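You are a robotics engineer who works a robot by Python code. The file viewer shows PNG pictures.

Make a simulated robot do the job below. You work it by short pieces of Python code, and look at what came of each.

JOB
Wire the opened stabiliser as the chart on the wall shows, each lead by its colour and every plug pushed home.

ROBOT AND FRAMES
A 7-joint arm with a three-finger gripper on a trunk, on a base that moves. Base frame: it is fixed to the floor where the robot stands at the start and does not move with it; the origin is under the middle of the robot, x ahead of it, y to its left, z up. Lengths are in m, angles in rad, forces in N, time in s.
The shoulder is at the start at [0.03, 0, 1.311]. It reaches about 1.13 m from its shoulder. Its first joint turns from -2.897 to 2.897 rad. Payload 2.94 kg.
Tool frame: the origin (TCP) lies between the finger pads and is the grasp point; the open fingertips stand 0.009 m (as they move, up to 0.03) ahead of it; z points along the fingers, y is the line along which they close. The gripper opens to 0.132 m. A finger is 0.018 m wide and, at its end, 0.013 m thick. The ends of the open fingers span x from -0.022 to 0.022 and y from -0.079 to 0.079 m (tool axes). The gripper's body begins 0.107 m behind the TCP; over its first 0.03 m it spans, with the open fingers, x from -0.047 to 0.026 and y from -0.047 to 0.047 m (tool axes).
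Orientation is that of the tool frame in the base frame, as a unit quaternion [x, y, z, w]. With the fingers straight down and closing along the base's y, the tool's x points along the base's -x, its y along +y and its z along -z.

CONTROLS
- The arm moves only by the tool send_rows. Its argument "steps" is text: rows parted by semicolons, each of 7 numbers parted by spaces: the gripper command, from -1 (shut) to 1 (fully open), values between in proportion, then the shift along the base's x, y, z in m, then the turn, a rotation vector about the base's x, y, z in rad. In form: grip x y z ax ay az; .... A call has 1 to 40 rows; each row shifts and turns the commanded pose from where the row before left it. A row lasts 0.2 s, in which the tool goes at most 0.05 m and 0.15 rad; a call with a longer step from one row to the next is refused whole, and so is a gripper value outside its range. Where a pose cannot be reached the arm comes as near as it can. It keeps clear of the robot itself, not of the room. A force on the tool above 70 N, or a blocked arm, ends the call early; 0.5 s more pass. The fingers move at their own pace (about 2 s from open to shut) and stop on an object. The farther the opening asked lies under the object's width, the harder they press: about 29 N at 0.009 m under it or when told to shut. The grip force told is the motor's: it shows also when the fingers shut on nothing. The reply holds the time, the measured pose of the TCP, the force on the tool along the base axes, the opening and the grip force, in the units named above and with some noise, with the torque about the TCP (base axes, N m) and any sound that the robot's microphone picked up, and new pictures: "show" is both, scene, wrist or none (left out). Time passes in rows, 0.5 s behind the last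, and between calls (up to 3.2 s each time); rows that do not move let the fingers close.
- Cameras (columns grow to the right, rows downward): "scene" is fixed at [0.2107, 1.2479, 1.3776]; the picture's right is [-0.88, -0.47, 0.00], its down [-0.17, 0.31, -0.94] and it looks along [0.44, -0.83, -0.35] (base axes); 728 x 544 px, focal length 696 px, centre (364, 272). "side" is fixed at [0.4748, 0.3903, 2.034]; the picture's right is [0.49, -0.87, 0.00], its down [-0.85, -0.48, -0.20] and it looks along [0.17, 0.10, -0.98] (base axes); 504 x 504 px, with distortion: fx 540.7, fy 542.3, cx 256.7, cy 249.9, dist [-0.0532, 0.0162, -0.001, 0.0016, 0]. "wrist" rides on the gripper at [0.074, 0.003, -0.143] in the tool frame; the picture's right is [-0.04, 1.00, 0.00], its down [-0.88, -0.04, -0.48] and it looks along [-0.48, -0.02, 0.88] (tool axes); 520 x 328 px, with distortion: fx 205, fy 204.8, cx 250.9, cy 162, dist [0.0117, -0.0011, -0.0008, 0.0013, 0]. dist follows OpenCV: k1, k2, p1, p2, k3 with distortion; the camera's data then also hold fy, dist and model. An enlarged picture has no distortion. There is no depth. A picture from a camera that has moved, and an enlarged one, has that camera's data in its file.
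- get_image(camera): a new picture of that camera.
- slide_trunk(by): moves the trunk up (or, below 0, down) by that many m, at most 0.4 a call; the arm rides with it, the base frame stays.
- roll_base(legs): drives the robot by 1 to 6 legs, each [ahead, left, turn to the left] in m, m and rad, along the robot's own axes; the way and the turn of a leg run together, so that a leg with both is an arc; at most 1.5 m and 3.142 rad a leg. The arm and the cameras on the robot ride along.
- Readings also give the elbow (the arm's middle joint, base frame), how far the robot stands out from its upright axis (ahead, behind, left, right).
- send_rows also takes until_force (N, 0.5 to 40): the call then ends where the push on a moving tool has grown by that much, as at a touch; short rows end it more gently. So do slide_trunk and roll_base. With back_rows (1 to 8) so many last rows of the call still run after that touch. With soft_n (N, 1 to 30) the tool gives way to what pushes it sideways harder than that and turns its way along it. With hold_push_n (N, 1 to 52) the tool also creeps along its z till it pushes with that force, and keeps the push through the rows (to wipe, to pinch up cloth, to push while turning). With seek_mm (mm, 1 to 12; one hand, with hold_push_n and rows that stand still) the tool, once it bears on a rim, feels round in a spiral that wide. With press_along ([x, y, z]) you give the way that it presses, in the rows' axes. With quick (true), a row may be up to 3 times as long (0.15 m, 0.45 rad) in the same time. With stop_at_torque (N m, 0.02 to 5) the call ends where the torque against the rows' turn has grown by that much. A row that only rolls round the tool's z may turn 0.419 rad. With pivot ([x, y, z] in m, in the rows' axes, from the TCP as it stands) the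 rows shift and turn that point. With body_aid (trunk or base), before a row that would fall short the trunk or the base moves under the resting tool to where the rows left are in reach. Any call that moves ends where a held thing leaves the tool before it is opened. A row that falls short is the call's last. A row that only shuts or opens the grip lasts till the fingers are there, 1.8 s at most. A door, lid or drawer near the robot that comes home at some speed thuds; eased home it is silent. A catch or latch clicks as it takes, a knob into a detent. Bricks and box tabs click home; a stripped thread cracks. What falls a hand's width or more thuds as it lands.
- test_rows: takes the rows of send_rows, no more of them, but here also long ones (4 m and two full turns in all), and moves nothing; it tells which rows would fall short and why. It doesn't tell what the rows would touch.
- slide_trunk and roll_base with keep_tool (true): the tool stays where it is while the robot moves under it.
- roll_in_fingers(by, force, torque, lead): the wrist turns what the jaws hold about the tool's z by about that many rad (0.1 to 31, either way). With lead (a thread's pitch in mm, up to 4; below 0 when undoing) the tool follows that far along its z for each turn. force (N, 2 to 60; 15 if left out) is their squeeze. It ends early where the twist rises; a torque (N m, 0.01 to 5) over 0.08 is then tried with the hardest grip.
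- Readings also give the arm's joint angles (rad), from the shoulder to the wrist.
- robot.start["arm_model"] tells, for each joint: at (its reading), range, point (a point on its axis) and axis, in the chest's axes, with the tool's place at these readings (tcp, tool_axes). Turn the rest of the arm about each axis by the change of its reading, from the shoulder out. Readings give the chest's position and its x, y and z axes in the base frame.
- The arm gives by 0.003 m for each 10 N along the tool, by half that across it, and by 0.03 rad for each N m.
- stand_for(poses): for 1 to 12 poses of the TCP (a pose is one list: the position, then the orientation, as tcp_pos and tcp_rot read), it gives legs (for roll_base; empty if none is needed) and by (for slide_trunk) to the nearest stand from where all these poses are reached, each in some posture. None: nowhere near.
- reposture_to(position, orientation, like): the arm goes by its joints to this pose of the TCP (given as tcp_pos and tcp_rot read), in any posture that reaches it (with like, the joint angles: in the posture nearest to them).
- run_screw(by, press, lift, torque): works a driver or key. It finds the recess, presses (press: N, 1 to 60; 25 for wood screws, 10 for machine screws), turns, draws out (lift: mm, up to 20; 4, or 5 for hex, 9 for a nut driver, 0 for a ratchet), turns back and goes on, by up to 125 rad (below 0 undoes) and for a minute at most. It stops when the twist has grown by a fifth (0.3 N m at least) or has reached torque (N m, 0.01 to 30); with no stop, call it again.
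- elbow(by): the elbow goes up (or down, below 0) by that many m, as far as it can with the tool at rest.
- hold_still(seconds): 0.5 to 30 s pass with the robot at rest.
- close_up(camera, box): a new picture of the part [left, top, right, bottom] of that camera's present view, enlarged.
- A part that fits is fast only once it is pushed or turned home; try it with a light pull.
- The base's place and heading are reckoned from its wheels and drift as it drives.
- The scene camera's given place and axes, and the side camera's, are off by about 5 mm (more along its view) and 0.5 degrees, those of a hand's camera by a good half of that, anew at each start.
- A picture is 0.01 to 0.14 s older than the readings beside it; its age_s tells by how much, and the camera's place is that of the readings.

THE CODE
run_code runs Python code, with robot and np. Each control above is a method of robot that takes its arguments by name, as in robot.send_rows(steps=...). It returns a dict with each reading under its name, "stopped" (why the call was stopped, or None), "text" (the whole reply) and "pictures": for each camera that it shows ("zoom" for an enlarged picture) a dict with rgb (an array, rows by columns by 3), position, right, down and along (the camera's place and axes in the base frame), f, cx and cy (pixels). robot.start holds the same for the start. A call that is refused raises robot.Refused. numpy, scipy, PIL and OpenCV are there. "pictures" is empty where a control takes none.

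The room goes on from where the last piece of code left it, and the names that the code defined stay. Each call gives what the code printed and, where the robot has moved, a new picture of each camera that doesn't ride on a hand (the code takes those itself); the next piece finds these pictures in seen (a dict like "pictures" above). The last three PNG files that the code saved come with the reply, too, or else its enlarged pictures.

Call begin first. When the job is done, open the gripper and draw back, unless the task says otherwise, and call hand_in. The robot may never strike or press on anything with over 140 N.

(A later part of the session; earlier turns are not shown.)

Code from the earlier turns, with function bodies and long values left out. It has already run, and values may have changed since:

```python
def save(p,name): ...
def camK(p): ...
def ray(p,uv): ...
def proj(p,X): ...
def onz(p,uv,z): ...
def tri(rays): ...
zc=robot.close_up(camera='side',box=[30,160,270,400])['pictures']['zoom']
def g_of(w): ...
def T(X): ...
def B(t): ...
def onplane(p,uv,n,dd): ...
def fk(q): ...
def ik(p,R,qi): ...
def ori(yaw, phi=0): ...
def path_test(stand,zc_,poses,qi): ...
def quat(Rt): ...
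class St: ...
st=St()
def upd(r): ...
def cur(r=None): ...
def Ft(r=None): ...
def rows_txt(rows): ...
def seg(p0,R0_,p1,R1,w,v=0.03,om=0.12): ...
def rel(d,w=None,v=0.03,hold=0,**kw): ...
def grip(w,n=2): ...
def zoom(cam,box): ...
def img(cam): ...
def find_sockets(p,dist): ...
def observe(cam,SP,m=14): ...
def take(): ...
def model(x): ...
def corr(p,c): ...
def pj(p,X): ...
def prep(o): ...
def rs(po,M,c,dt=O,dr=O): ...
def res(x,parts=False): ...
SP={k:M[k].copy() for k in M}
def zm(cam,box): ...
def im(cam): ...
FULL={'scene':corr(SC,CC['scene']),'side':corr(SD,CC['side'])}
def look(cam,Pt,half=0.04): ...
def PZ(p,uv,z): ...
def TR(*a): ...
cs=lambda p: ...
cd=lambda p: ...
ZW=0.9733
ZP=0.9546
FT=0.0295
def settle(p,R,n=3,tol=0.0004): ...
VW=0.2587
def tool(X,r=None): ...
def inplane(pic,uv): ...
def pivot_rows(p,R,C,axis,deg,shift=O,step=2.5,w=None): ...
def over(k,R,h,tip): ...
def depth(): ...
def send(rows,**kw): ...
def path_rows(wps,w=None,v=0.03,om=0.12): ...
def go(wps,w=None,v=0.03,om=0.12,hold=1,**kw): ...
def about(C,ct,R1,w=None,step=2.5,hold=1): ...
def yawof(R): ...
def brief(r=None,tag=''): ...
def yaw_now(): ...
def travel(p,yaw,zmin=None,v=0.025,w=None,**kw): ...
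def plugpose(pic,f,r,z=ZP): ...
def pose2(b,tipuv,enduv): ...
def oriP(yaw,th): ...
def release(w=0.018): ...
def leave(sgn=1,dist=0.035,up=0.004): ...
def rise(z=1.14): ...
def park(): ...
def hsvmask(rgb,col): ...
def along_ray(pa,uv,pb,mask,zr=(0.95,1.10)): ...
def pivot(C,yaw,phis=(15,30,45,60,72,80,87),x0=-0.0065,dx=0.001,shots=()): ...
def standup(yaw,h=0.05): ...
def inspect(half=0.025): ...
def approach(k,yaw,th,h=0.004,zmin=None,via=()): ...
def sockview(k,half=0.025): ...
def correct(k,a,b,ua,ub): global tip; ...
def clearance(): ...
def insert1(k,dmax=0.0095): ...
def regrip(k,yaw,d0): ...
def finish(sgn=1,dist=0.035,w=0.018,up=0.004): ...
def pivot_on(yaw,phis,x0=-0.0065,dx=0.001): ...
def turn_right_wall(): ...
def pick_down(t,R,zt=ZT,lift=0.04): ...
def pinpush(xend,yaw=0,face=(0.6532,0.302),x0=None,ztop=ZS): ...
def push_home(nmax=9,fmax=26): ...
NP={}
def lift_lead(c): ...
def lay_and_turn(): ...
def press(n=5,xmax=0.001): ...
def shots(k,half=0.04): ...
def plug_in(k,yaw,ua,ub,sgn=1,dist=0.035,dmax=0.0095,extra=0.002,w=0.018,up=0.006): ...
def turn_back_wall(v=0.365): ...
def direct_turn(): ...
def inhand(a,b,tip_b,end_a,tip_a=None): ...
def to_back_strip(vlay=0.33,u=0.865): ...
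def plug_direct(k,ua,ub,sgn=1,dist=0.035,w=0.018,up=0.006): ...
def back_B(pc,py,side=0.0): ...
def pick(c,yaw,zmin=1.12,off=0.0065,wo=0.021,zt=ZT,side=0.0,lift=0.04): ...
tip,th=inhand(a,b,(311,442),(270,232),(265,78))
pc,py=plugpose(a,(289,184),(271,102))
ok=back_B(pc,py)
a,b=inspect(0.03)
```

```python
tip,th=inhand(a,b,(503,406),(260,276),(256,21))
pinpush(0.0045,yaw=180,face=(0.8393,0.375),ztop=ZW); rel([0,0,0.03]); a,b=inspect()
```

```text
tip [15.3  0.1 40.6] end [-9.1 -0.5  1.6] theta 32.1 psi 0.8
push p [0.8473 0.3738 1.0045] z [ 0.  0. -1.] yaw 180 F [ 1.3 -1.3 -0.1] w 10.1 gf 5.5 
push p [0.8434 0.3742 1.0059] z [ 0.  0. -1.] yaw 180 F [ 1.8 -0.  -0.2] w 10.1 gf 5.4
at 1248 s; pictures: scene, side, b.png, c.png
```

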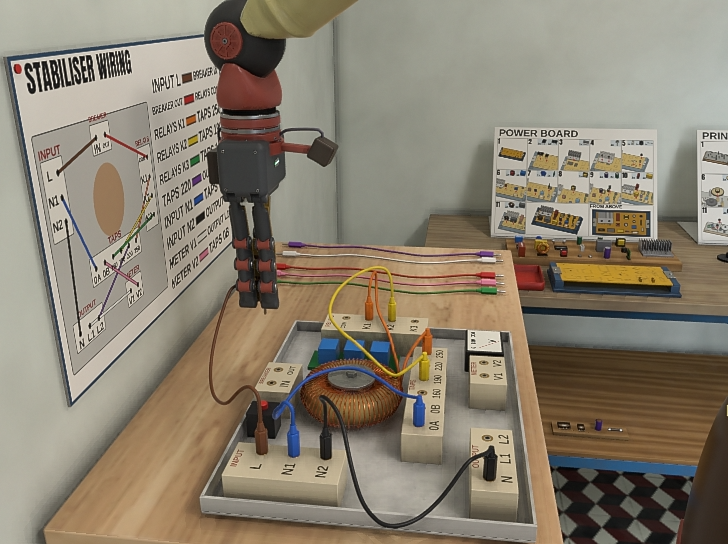

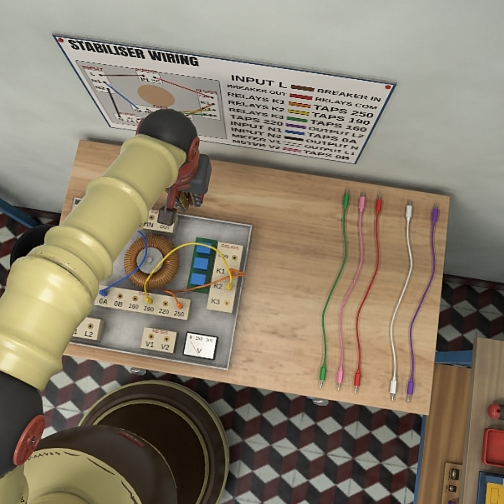

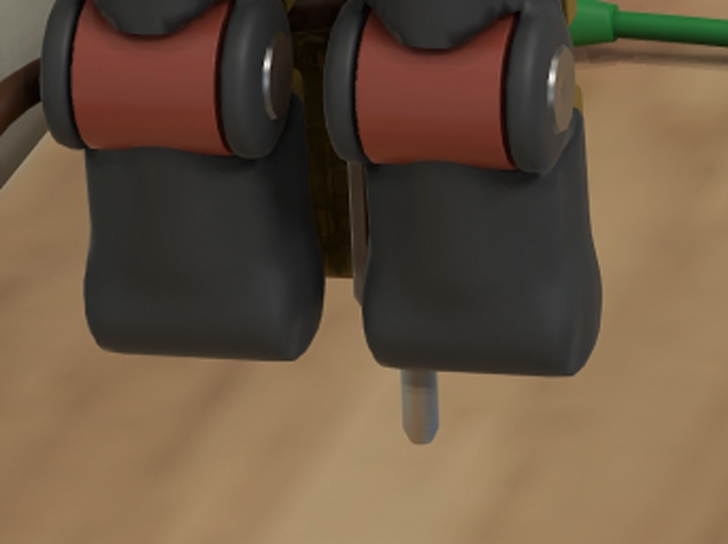

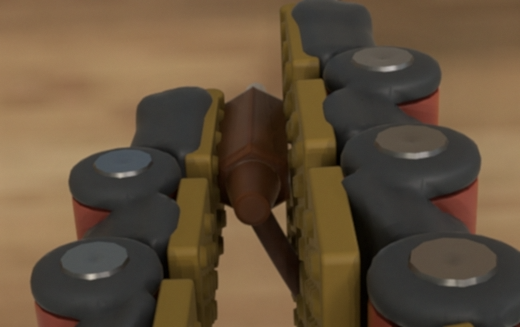

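```python
print('bolt',TR(FULL['scene'],(351.5,372),cd(zc),(254,209)),'button',TR(FULL['scene'],(262,403),cd(zc),(214,116)),'btn block',TR(FULL['scene'],(247,413),cd(zc),(202,100)))
tip,th=inhand(a,b,(420,444),(252,208),(255,92))
approach('IN',190,th,via=[((0.82,0.42,1.09),185)]); a,b=sockview('IN',0.03)
```

```text
bolt (array([0.7306, 0.4429, 1.0021]), array([0.0002, 0.0002])) button (array([0.8153, 0.5009, 0.9922]), array([0.0003, 0.0003])) btn block (array([0.8283, 0.5161, 0.9892]), array([0.0012, 0.0012]))
tip [ 3.6 -0.7 42.3] end [ 4.4 -0.9 -3.7] theta -1.1 psi 0.3
over p [0.8207 0.46   1.0375] z [-0.02 -0.   -1.  ] yaw 190 F [ 0.1 -0.3 -0.4] w 10.1 gf 28.6 
tip err [-0.3  0.5  4.1]
at 1255 s; pictures: scene, side, b.png, c.png
```

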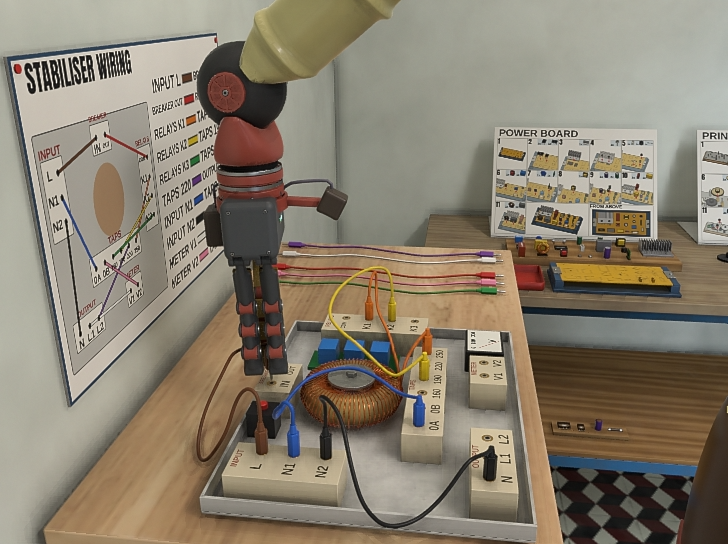

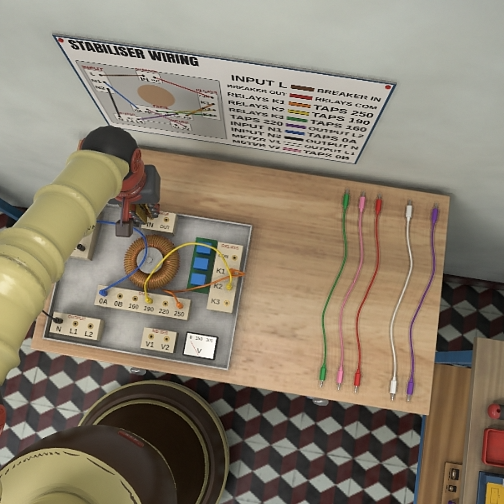

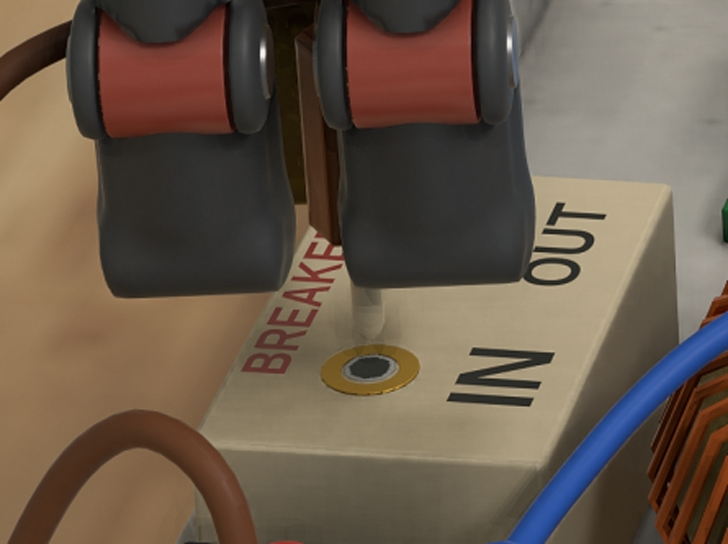

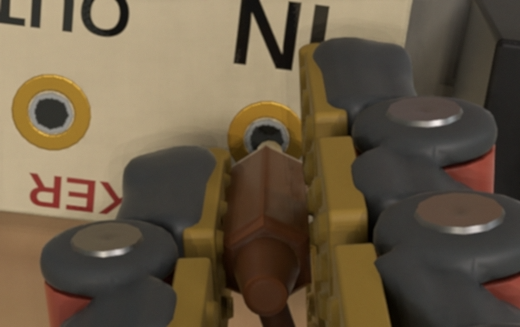

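```python
ok=plug_in('IN',190,(268,146),(369,335),dist=0.032,up=0.008); shots('IN')
```

```text
tip-sock [-0.9  0.9  4.5] [0.0005 0.0005] tool [ 4.  -0.2 41.8]
now [ 0.6 -0.   2.4]
  d 0.6 clr 11.9 [-0.5  0.7] F [-0.2 -0.5 -0.5] 
  d 1.2 clr 11.3 [-0.5  1. ] F [-0.6 -0.4 -0.3] 
  d 4.8 clr 7.6 [ 1.7 -0.1] F [-3.1  0.8  2.4] 
  d 7.7 clr 4.7 [ 0.1 -1. ] F [-0.8 -0.4  2.5] 
  d 8.9 clr 3.5 [-0.5 -0.8] F [-3.1 -0.5  5.3] 
  d 9.5 clr 2.9 [-0.  -0.4] F [-0.9 -0.   6.7] 
regrip p [0.8165 0.4582 1.0342] z [-0.  0. -1.] yaw 190 F [-0.2  0.2  0.4] w 15.7 gf 0.0 
grip p [0.817  0.4584 1.0341] z [-0. -0. -1.] yaw 190 F [ 0.7 -0.8 -0.2] w 7.2 gf 28.5 
   >> ['heard: snap']
  push dz/F 0.0/4 2.0/9 6.0/8 6.0/12 6.0/17 6.0/21 Fxy [-5.  -1.6] clr 7.2
home True
open p [0.8181 0.4563 1.0283] z [-0.01 -0.   -1.  ] yaw 190 F [ 0.6 -0.  -0.1] w 17.3 gf 0.0 
side p [0.7895 0.4486 1.0343] z [ 0. -0. -1.] yaw 190 F [-0.5 -0.7 -0.3] w 17.3 gf 0.1
at 1275 s; pictures: scene, side, a.png, b.png, c.png
```

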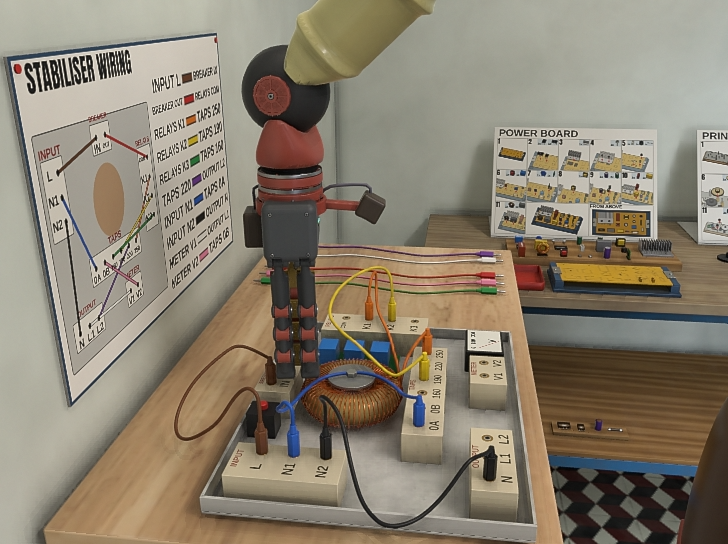

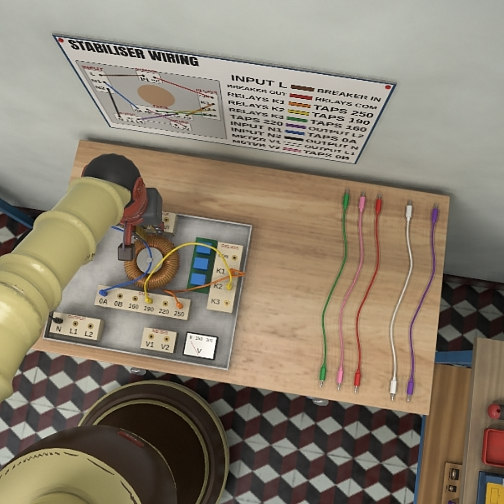

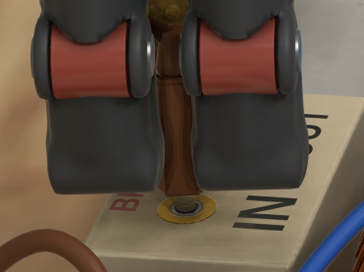

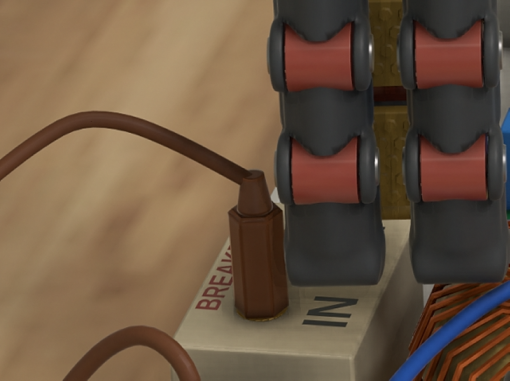

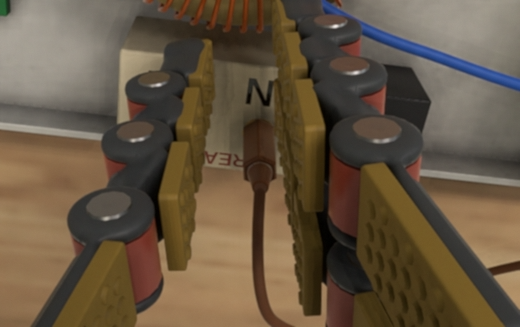

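```python
rel([-0.005,-0.001,0.004],v=0.003,until_force=2.5)
ok=rise(1.16)
def do_A(name):
    pc,py=NP[name]; ok=pick(pc,py,zmin=1.17,wo=0.019)
    if ok:
        travel((0.575,0.5*(pc[1]+0.2),1.09),160,zmin=1.07,v=0.02); travel((0.59,0.21,1.10),100,v=0.02); travel((0.62,VW,1.03),0,zmin=1.08,v=0.02)
        ok=turn_right_wall()
    return ok
if ok: ok=do_A('green')
a,b=inspect()
```

```text
rise p [0.7831 0.4509 1.1579] z [ 0. -0. -1.] yaw 190 F [ 0.1 -0.6 -0.3] w 17.3 gf 0.0 
table p [0.5639 0.0768 0.9776] z [-0.    0.01 -1.  ] yaw 180 F [-1.   0.5  2.4] w 19.0 gf 0.1 STOP:stopped in row 6: the force on the tool changed by as much a
grip 0.0116
wall [-5.   1.3 24.3] p [0.6201 0.2599 1.0031] z [-0.  0. -1.] yaw 0 F [-0.8  0.8  2.2] w 11.6 gf 17.5 STOP:stopped in row 11: the force on the tool changed by as much 
  phi 20 [-5.   0.7 25. ] F [-0.9 -0.5  1.4] w 11.6 7.1 
  phi 40 [-4.8  1.  25.5] F [0.3 0.4 1.2] w 11.4 7.0 
  phi 60 [-6.6  0.3 24.4] F [0.3 0.4 0.4] w 10.5 4.9 
  phi 74 [-4.9 -0.7 24.3] F [ 0.  -0.4  0.2] w 10.5 4.4 
  phi 84 [-4.  -0.  23.5] F [0.1 0.1 0.7] w 9.8 4.8 
  press [-2.2 -0.6 24. ] F [-0.2 -0.6  2.4] w 9.8 4.7
  press [-2.5  0.4 23. ] F [ 1.  -0.7  3.2] w 9.8 4.4
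  press [ 0.5 -0.  21.8] F [1.7 0.5 3.1] w 9.8 4.4
  press [ 1.2 -0.7 21.7] F [0.8 0.1 6. ] w 9.8 5.1
up p [0.6155 0.2604 1.0502] z [ 0.  0. -1.] yaw 0 F [0.6 0.8 0.3] w 9.8 gf 29.1
at 1330 s; pictures: scene, side, a.png, b.png, c.png
```

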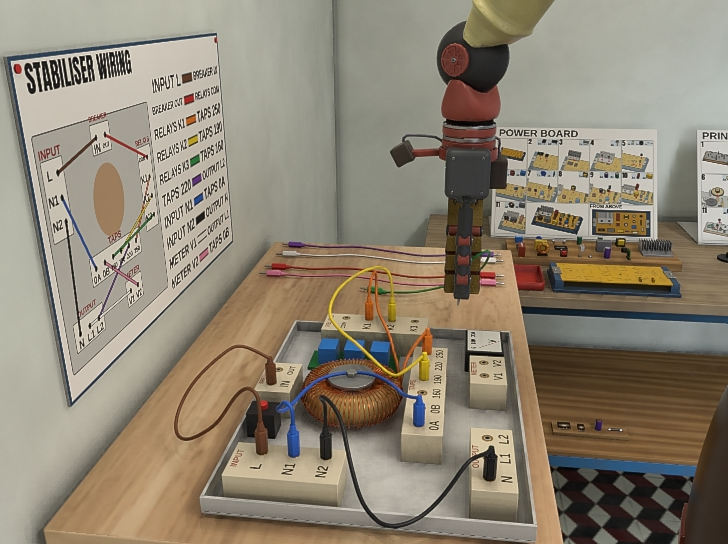

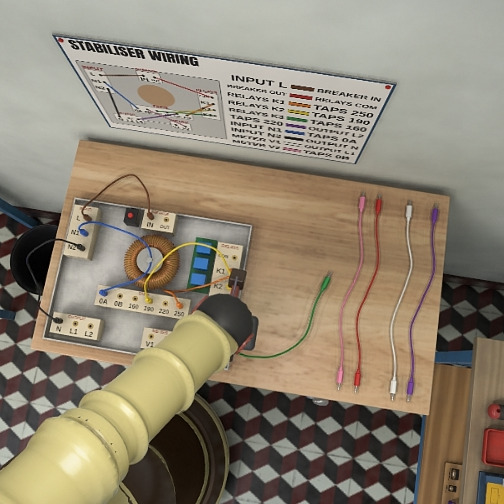

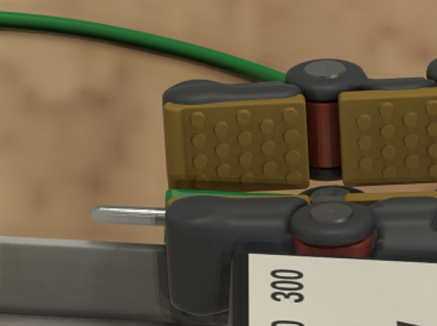

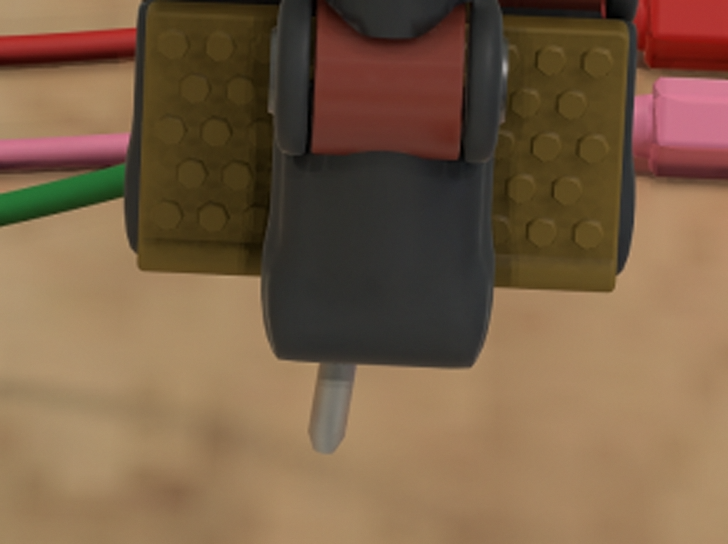

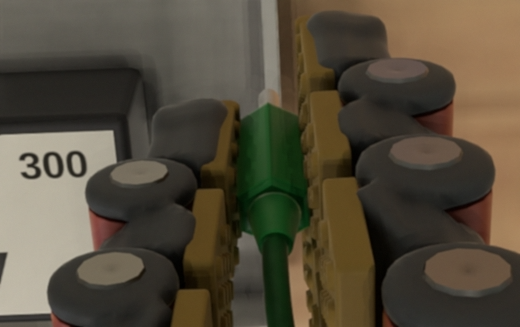

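```python
tip,th=inhand(a,b,(324,453),(275,245),(268,92)); tip[0]+=0.0015
approach('K3',90,th,via=[((0.64,0.27,1.08),70)]); a,b=sockview('K3')
```

```text
tip [ 2.7  1.3 43.8] end [-2.4  2.1 -1.9] theta 6.4 psi -1.0
over p [0.6714 0.2803 1.0375] z [-0.   -0.11 -0.99] yaw 90 F [ 0.   0.9 -0.5] w 9.8 gf 28.8 
tip err [-0.  -1.5  2.2]
at 1341 s; pictures: scene, side, b.png, c.png
```

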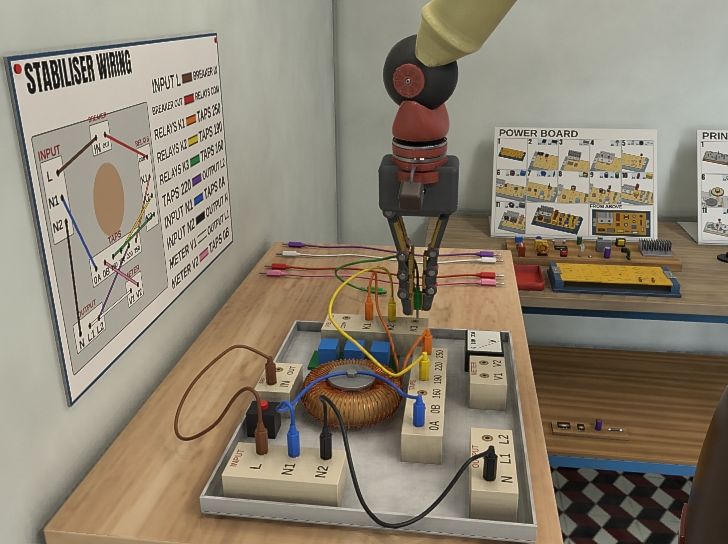

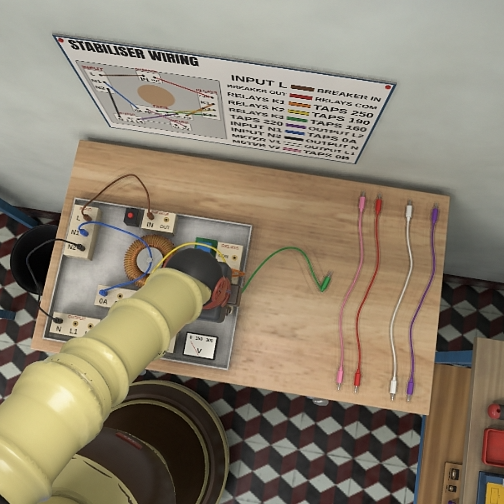

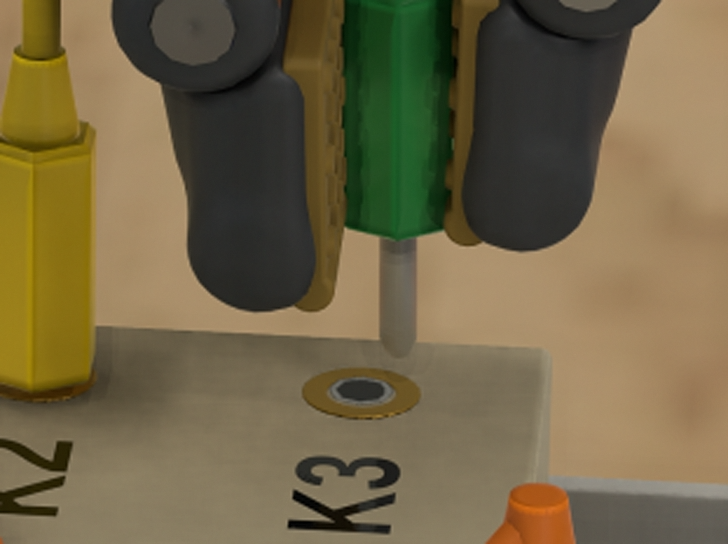

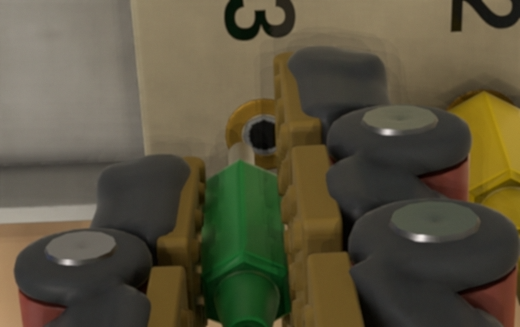

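```python
ok=plug_in('K3',90,(241,147),(398,355),dist=0.038); shots('K3')
if ok: rise(1.16); park(); a=look('side',(0.75,0.11,ZP),0.07); save(a,'a.png')
```

```text
tip-sock [-2.9  0.5  3.9] [0.0004 0.0004] tool [ 6.  -1.6 41.9]
now [-0.3 -0.9  2.5]
  d -0.9 clr 12.2 [ 0.8 -0.8] F [ 0.3 -0.1  0.3] 
  d 2.2 clr 9.2 [1.4 1.4] F [-1.1  3.  -1.7] stop
not in
at 1348 s; pictures: scene, side, b.png, c.png
```

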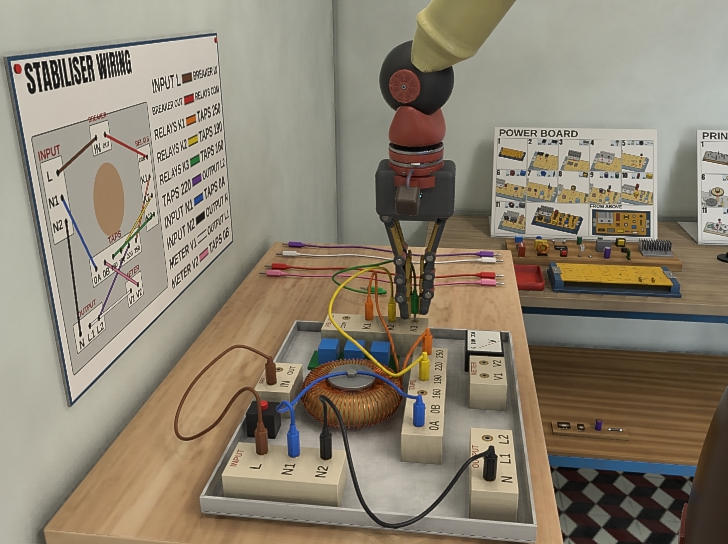

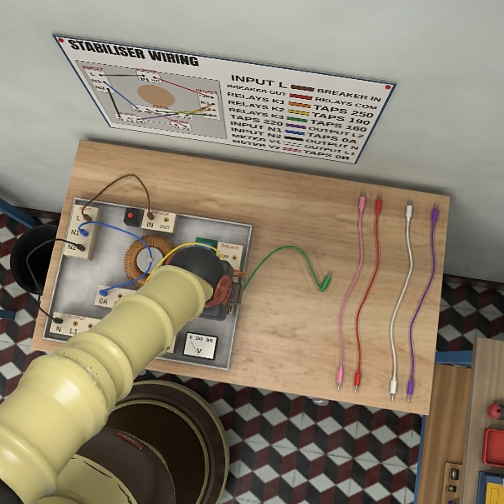

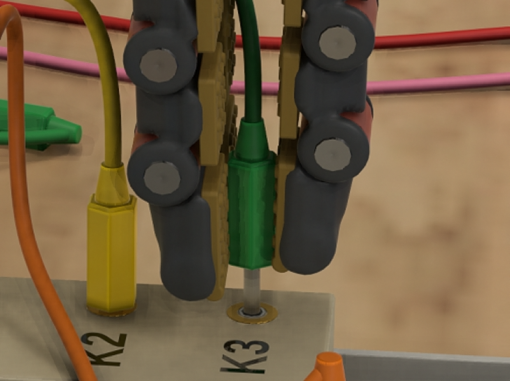

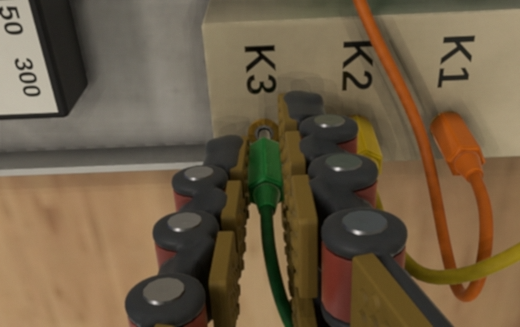

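```python
def insert1(k,dmax=0.0095):
    st.heard=[]; ns=0; log=[]
    for i in range(11):
        if depth()>dmax or clearance()<0.0016: break
        s=min(0.003,max(0.0015,min(dmax+0.001-depth(),clearance()-0.0005)))
        r=rel([0,0,-s],v=0.001,until_force=8); p,R=cur()
        log.append('%.1f/%.0f%s'%(depth()*1000,Ft()[2],'S' if r['stopped'] else ''))
        if r['stopped']:
            ns+=1
            if ns>2 or depth()<0.001 or depth()>0.006: break
        if Ft()[2]>11: break
    p,R=cur(); print('  ins d/F',' '.join(log),'clr %.1f'%(clearance()*1000),((p+R@tip-SP[k])[:2]*1000).round(1),Ft().round(1))
    return depth()
def plug_rest(k,yaw,sgn=1,dist=0.035,dmax=0.0095,extra=0.002,w=0.018,up=0.006):
    d0=insert1(k,dmax=dmax)
    if d0<0.005: print('not in'); return False
    if not regrip(k,yaw,d0-extra): return False
    grip(0.001,3); print('grip',st.r['grip_width']); ok=push_home(); print('home',ok)
    if ok:
        release(w)
        if dist: ok=leave(sgn,dist,up)
    return ok
def plug_in(k,yaw,ua,ub,**kw):
    correct(k,a,b,ua,ub); return plug_rest(k,yaw,**kw)
ok=plug_rest('K3',90,dist=0.038); shots('K3')
if ok: rise(1.16); park(); a=look('side',(0.75,0.11,ZP),0.07); save(a,'a.png')
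```

```text
ins d/F 4.0/2 6.6/3 8.9/6 8.7/8 8.4/12 clr 2.9 [0.1 0.4] [-4.5  3.3 11.5]
regrip p [0.6748 0.2834 1.0346] z [ 0. -0. -1.] yaw 90 F [ 0.2  0.2 -0.3] w 16.0 gf 0.1 
grip 0.0101
   >> ['heard: snap']
  push dz/F 0.1/5 1.7/8 3.7/8 3.8/14 3.9/19 Fxy [-5.5  1.5] clr 10.0
home True
open p [0.6742 0.2818 1.0309] z [-0. -0. -1.] yaw 90 F [-0.5  0.8  0.7] w 17.9 gf 0.1 
side p [0.6755 0.3173 1.0372] z [-0.   -0.01 -1.  ] yaw 90 F [ 0.6  0.6 -0.4] w 17.9 gf 0.0 
rise p [0.6751 0.3203 1.1621] z [-0.   -0.01 -1.  ] yaw 90 F [-0.7 -0.3  0. ] w 17.9 gf 0.1
at 1373 s; pictures: scene, side, b.png, c.png, a.png
```

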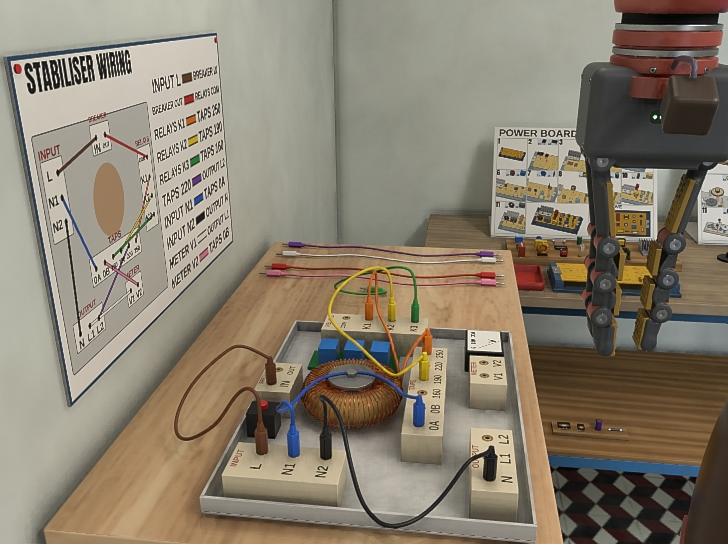

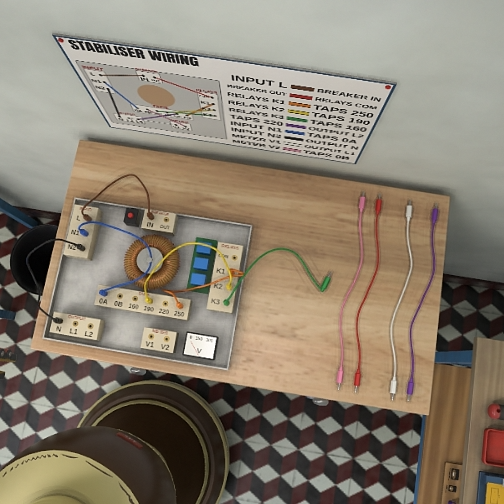

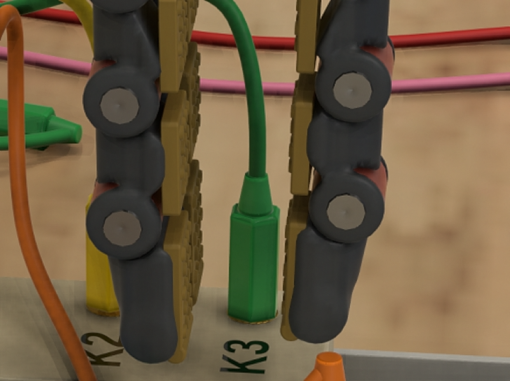

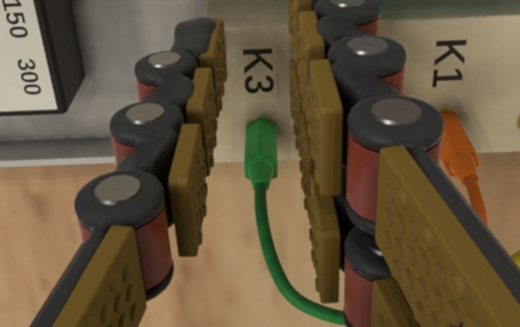

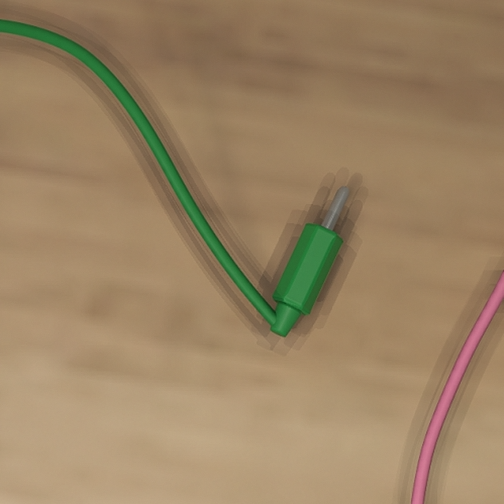

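```python
pc,py=plugpose(a,(327,229),(289,306)); py=py-360 if py>300 else py
def right_B(pc,py,side=0.0,zmin=1.17):
    ok=pick(pc,py,zmin=zmin,wo=0.019,side=side)
    if ok:
        travel((0.60,0.14,1.06),py if abs(py)<45 else 45,zmin=1.06,v=0.02,until_force=4); travel((0.60,0.22,1.06),0,v=0.02,until_force=4); travel((0.62,VW,1.03),0,zmin=1.05,v=0.02,until_force=4)
        ok=turn_right_wall()
    return ok
ok=right_B(pc,py); a,b=inspect(0.03)
```

```text
plug len 24.3 [0.748  0.0938 0.9546] yaw 341.8
table p [0.7544 0.0914 0.9791] z [-0. -0. -1.] yaw 342 F [0.4 0.  0.8] w 18.8 gf 0.1 STOP:stopped in row 10: the force on the tool changed by as much 
grip 0.0115
wall [-7.3  0.5 25. ] p [0.6222 0.2592 1.0038] z [ 0. -0. -1.] yaw 360 F [ 0.1 -0.1  0.1] w 11.5 gf 17.6 STOP:stopped in row 10: the force on the tool changed by as much 
  phi 20 [-5.4 -0.8 26. ] F [-0.4  0.7  3.1] w 11.5 10.1 
  phi 40 [-7.   0.5 25.6] F [-1.  -0.3  1. ] w 11.5 8.8 
  phi 60 [-6.5  1.1 25.8] F [1.2 1.5 3.6] w 11.5 8.9 
  phi 74 [-4.  -0.8 24.6] F [ 0.2 -0.5  0.4] w 10.5 6.7 
  phi 84 [-6.4 -0.3 23.9] F [ 0.8 -1.3  2.2] w 9.9 6.8 
  press [-3.4 -0.5 24.3] F [ 1.8 -1.1  3.4] w 9.9 6.3
  press [-1.5 -0.3 24. ] F [-0.   0.4  1. ] w 9.9 6.4
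  press [-0.1  0.3 23.1] F [1.2 0.1 2.5] w 9.9 6.3
  press [ 1.4  0.  22.8] F [2.1 0.3 2.5] w 9.9 5.8
up p [0.6153 0.2602 1.0515] z [-0.  0. -1.] yaw 0 F [ 0.3 -0.3  0. ] w 9.9 gf 29.3
at 1431 s; pictures: scene, side, a.png, b.png, c.png
```

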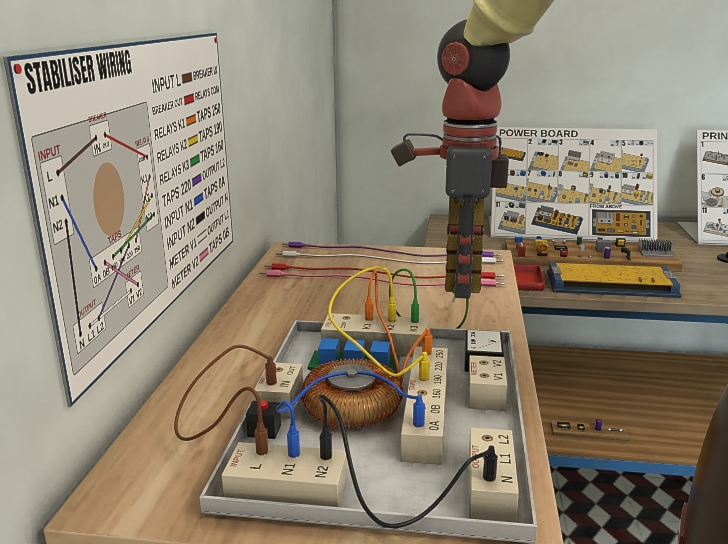

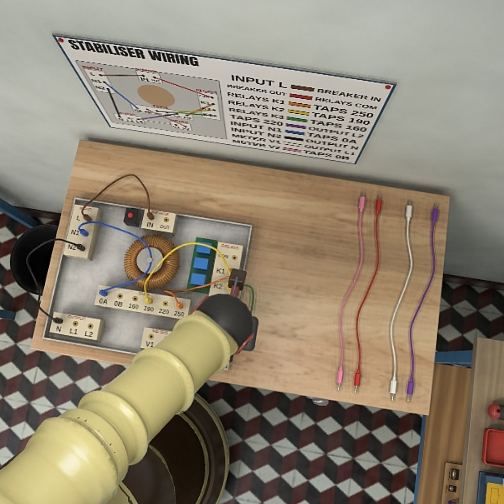

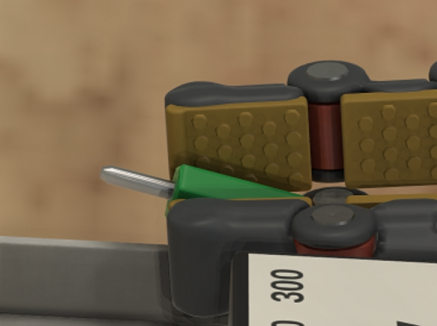

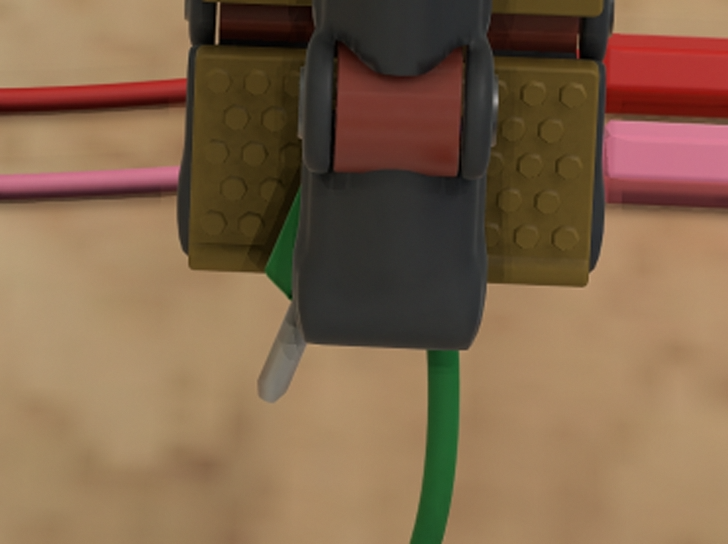

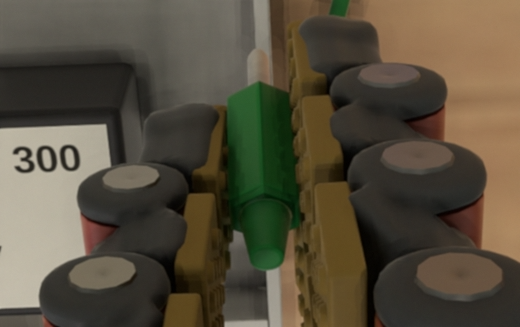

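```python
tip,th=inhand(a,b,(267,402),(266,257),(258,53))
pinpush(0.006,face=(0.6535,0.311)); a,b=inspect()
```

```text
tip [10.2  0.2 41.2] end [-4.   0.6 -2.5] theta 18.0 psi -0.5
push p [0.646  0.3111 1.0241] z [-0.  0. -1.] yaw 0 F [-0.7 -0.2 -0.1] w 9.9 gf 5.7 
push p [0.6466 0.3106 1.0244] z [-0.  0. -1.] yaw 0 F [-1.6 -0.6 -0.1] w 9.9 gf 5.1 
push p [0.6469 0.3108 1.0245] z [-0.  0. -1.] yaw 0 F [-1.5  0.2  0.9] w 9.9 gf 5.3
at 1442 s; pictures: scene, side, b.png, c.png
```

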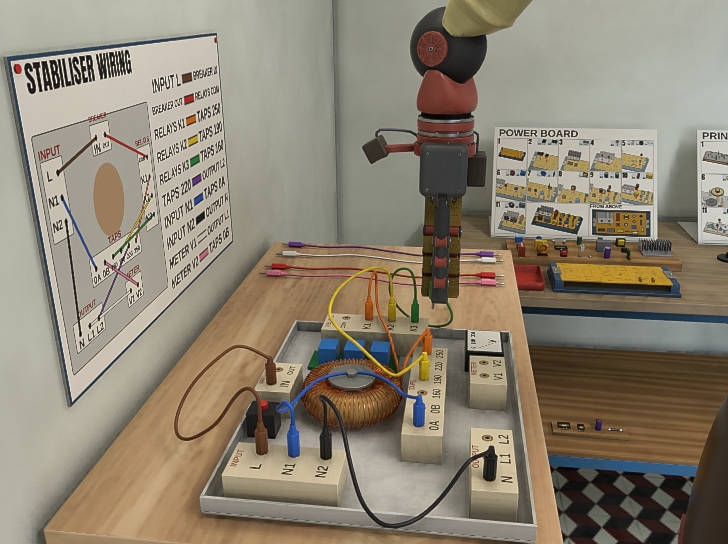

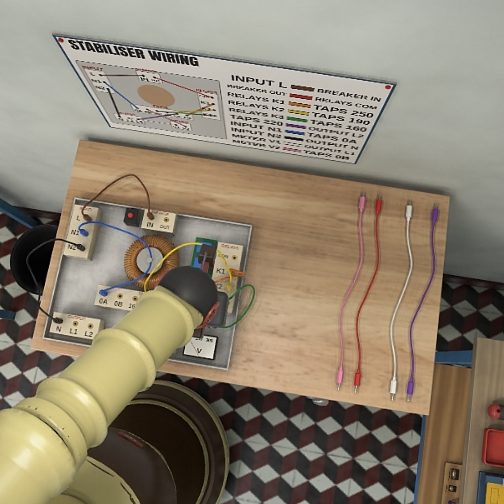

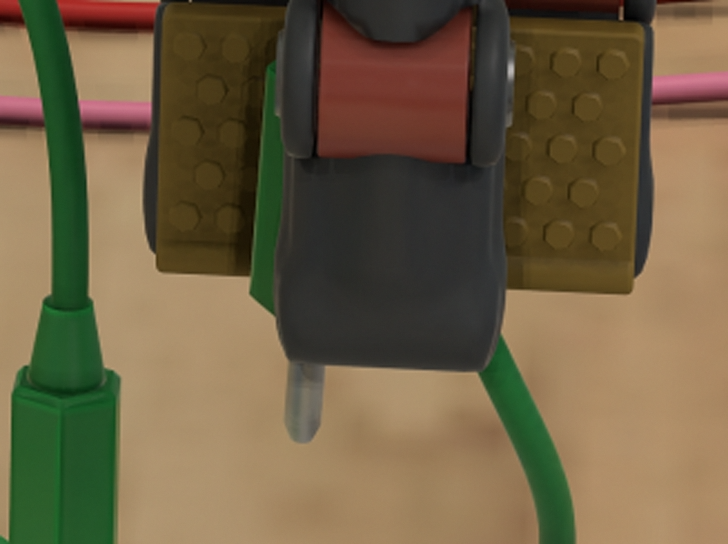

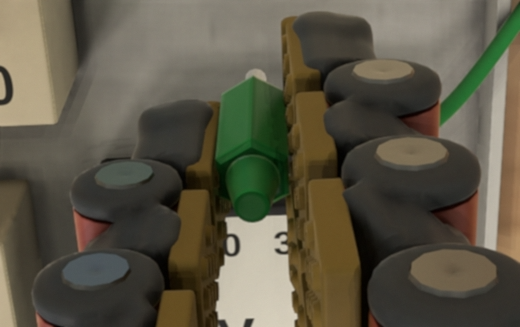

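```python
tip,th=inhand(a,b,(302,443),(252,206),(255,72))
approach('160',180,th,via=[((0.64,0.27,1.18),45),((0.68,0.28,1.285),90),((0.76,0.38,1.25),120),((0.78,0.48,1.18),150),((0.72,0.51,1.14),170),((0.66,0.475,1.095),180)]); a,b=sockview('160',0.03)
```

```text
tip [ 5.8 -0.4 42.6] end [ 4.3 -0.9 -3.4] theta 1.9 psi 0.7
over p [0.6583 0.4588 1.0374] z [ 0.04  0.01 -1.  ] yaw 180 F [0.2 0.9 0.1] w 9.9 gf 29.2 
tip err [1.2 0.3 3.3]
at 1475 s; pictures: scene, side, b.png, c.png
```

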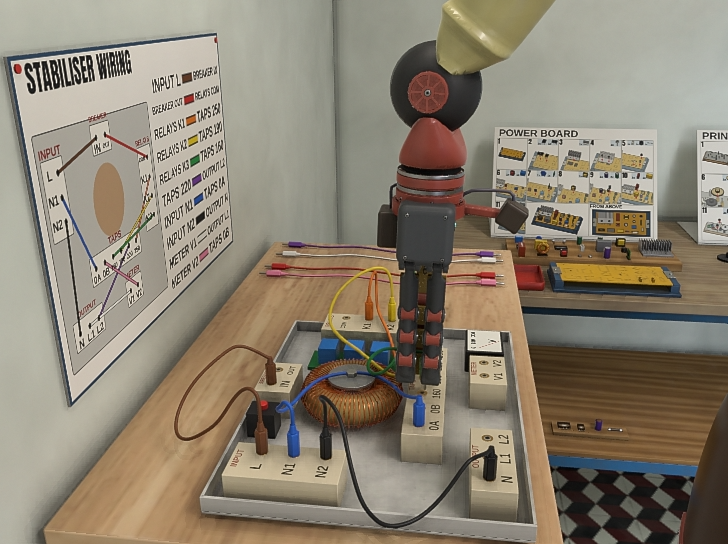

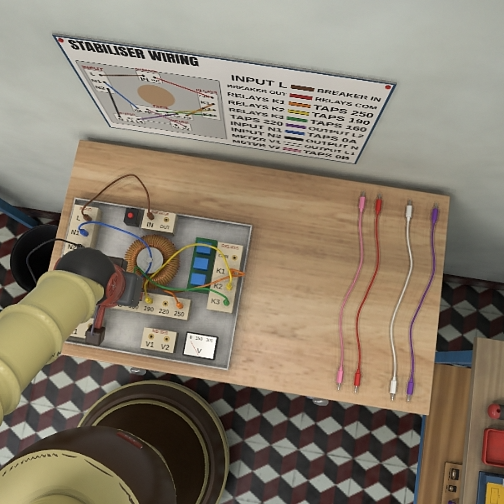

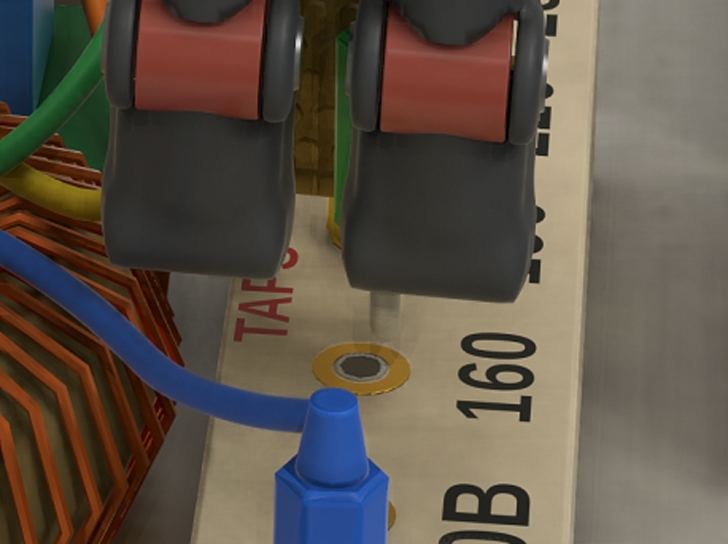

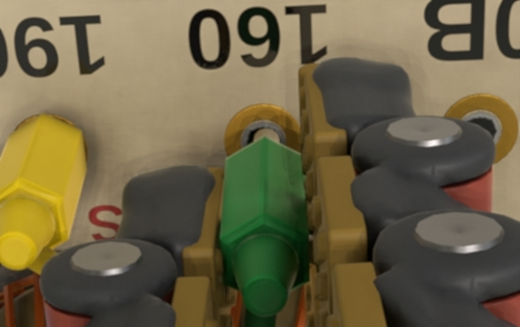

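```python
ok=plug_in('160',180,(266,134),(385,336),dist=0.04); shots('160')
```

```text
tip-sock [-2.7  0.9  4.5] [0.0001 0.0001] tool [ 9.7  0.2 41.2]
now [0.9 0.2 3.6]
  ins d/F 0.0/1 2.5/2 4.2/5 4.5/12 clr 7.4 [ 0.3 -0.3] [-4.  -1.8 12. ]
not in
at 1479 s; pictures: scene, side, b.png, c.png
```

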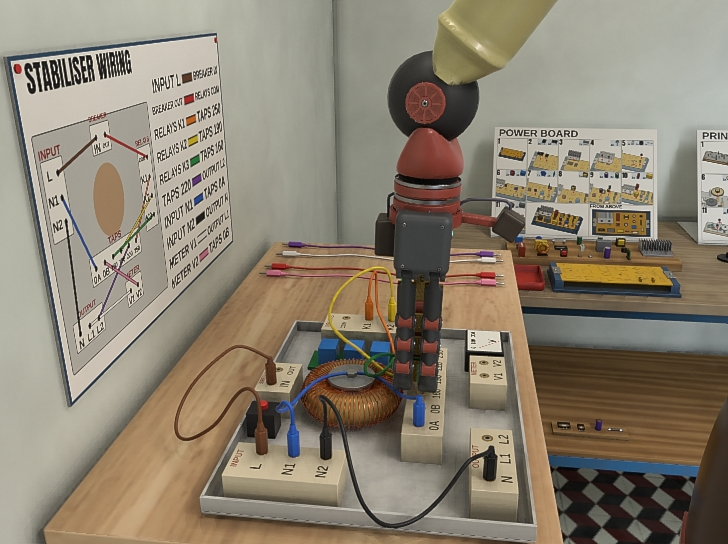

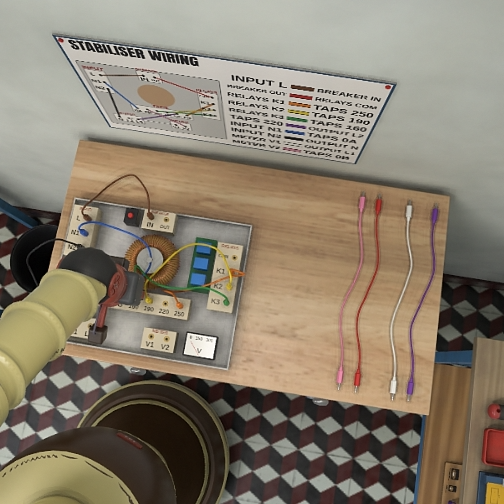

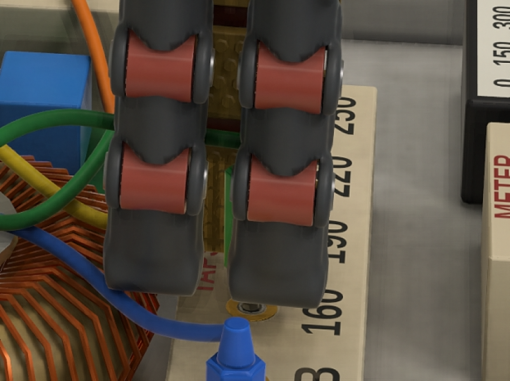

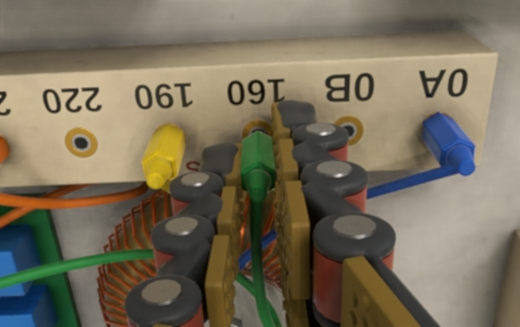

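```python
def wrench():
    Fs=[];Ts=[]
    for i in range(4):
        upd(robot.hold_still(seconds=0.5)); Fs.append(Ft()); Ts.append(T(st.r['ft_torque']))
    F=np.mean(Fs,0);Tq=np.mean(Ts,0); p,R=cur(); Ftl=R.T@F; Tt=R.T@Tq
    print('F tool',Ftl.round(1),'T tool',Tt.round(3))
    for zc_ in (0.03,0.04): print(' z',zc_,'x %.1f y %.1f'%(1000*(zc_*Ftl[0]-Tt[1])/Ftl[2],1000*(Tt[0]+zc_*Ftl[1])/Ftl[2]))
wrench(); print(depth())
b=look('scene',SP['160']+[0.012,0,0.008],0.025); save(b,'b.png')
```

```text
F tool [  4.5  -1.9 -11.7] T tool [-0.009  0.035 -0.049]
 z 0.03 x -8.5 y 5.6
 z 0.04 x -12.3 y 7.2
0.004542610096047839
at 1481 s; pictures: scene, side, b.png
```

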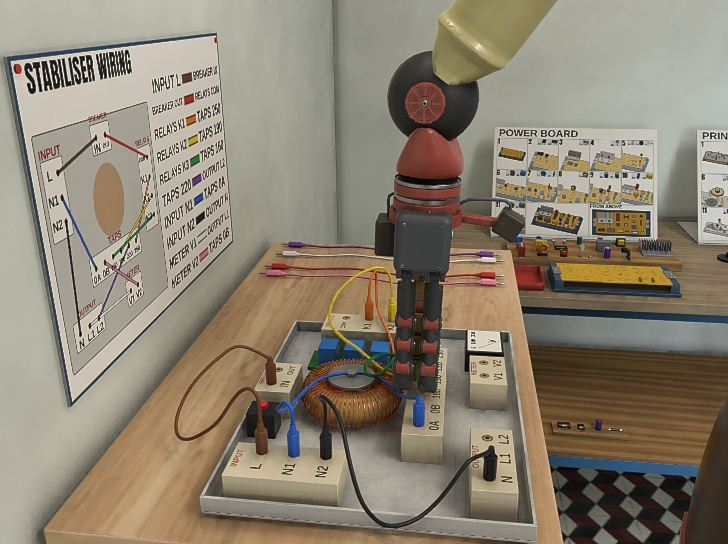

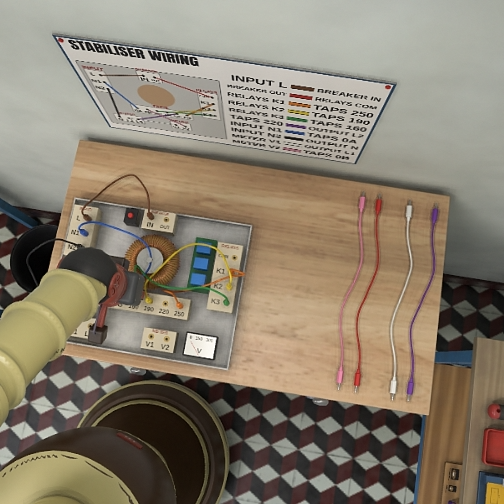

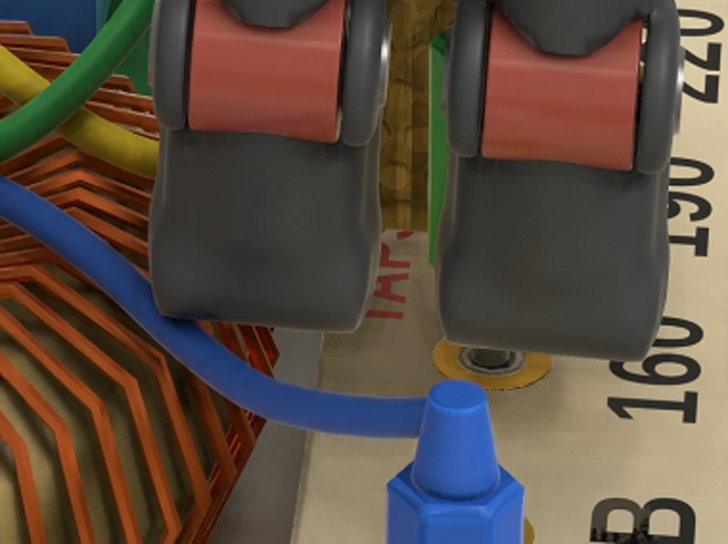

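```python
p,R=cur(); go([(p+[0,0,-0.0003],None)],hold=0); grip(0.0155,2)
r=go([(SP['160']+[-0.001,0,FT+0.014-0.0045+0.008],ori(180))],v=0.002,om=0.04,until_force=4); brief()
a,b=sockview('160')
```

```text
p [0.6528 0.4588 1.0385] z [ 0. -0. -1.] yaw 180 F [0.1 1.5 0. ] w 16.0 gf 0.1
at 1485 s; pictures: scene, side, b.png, c.png
```

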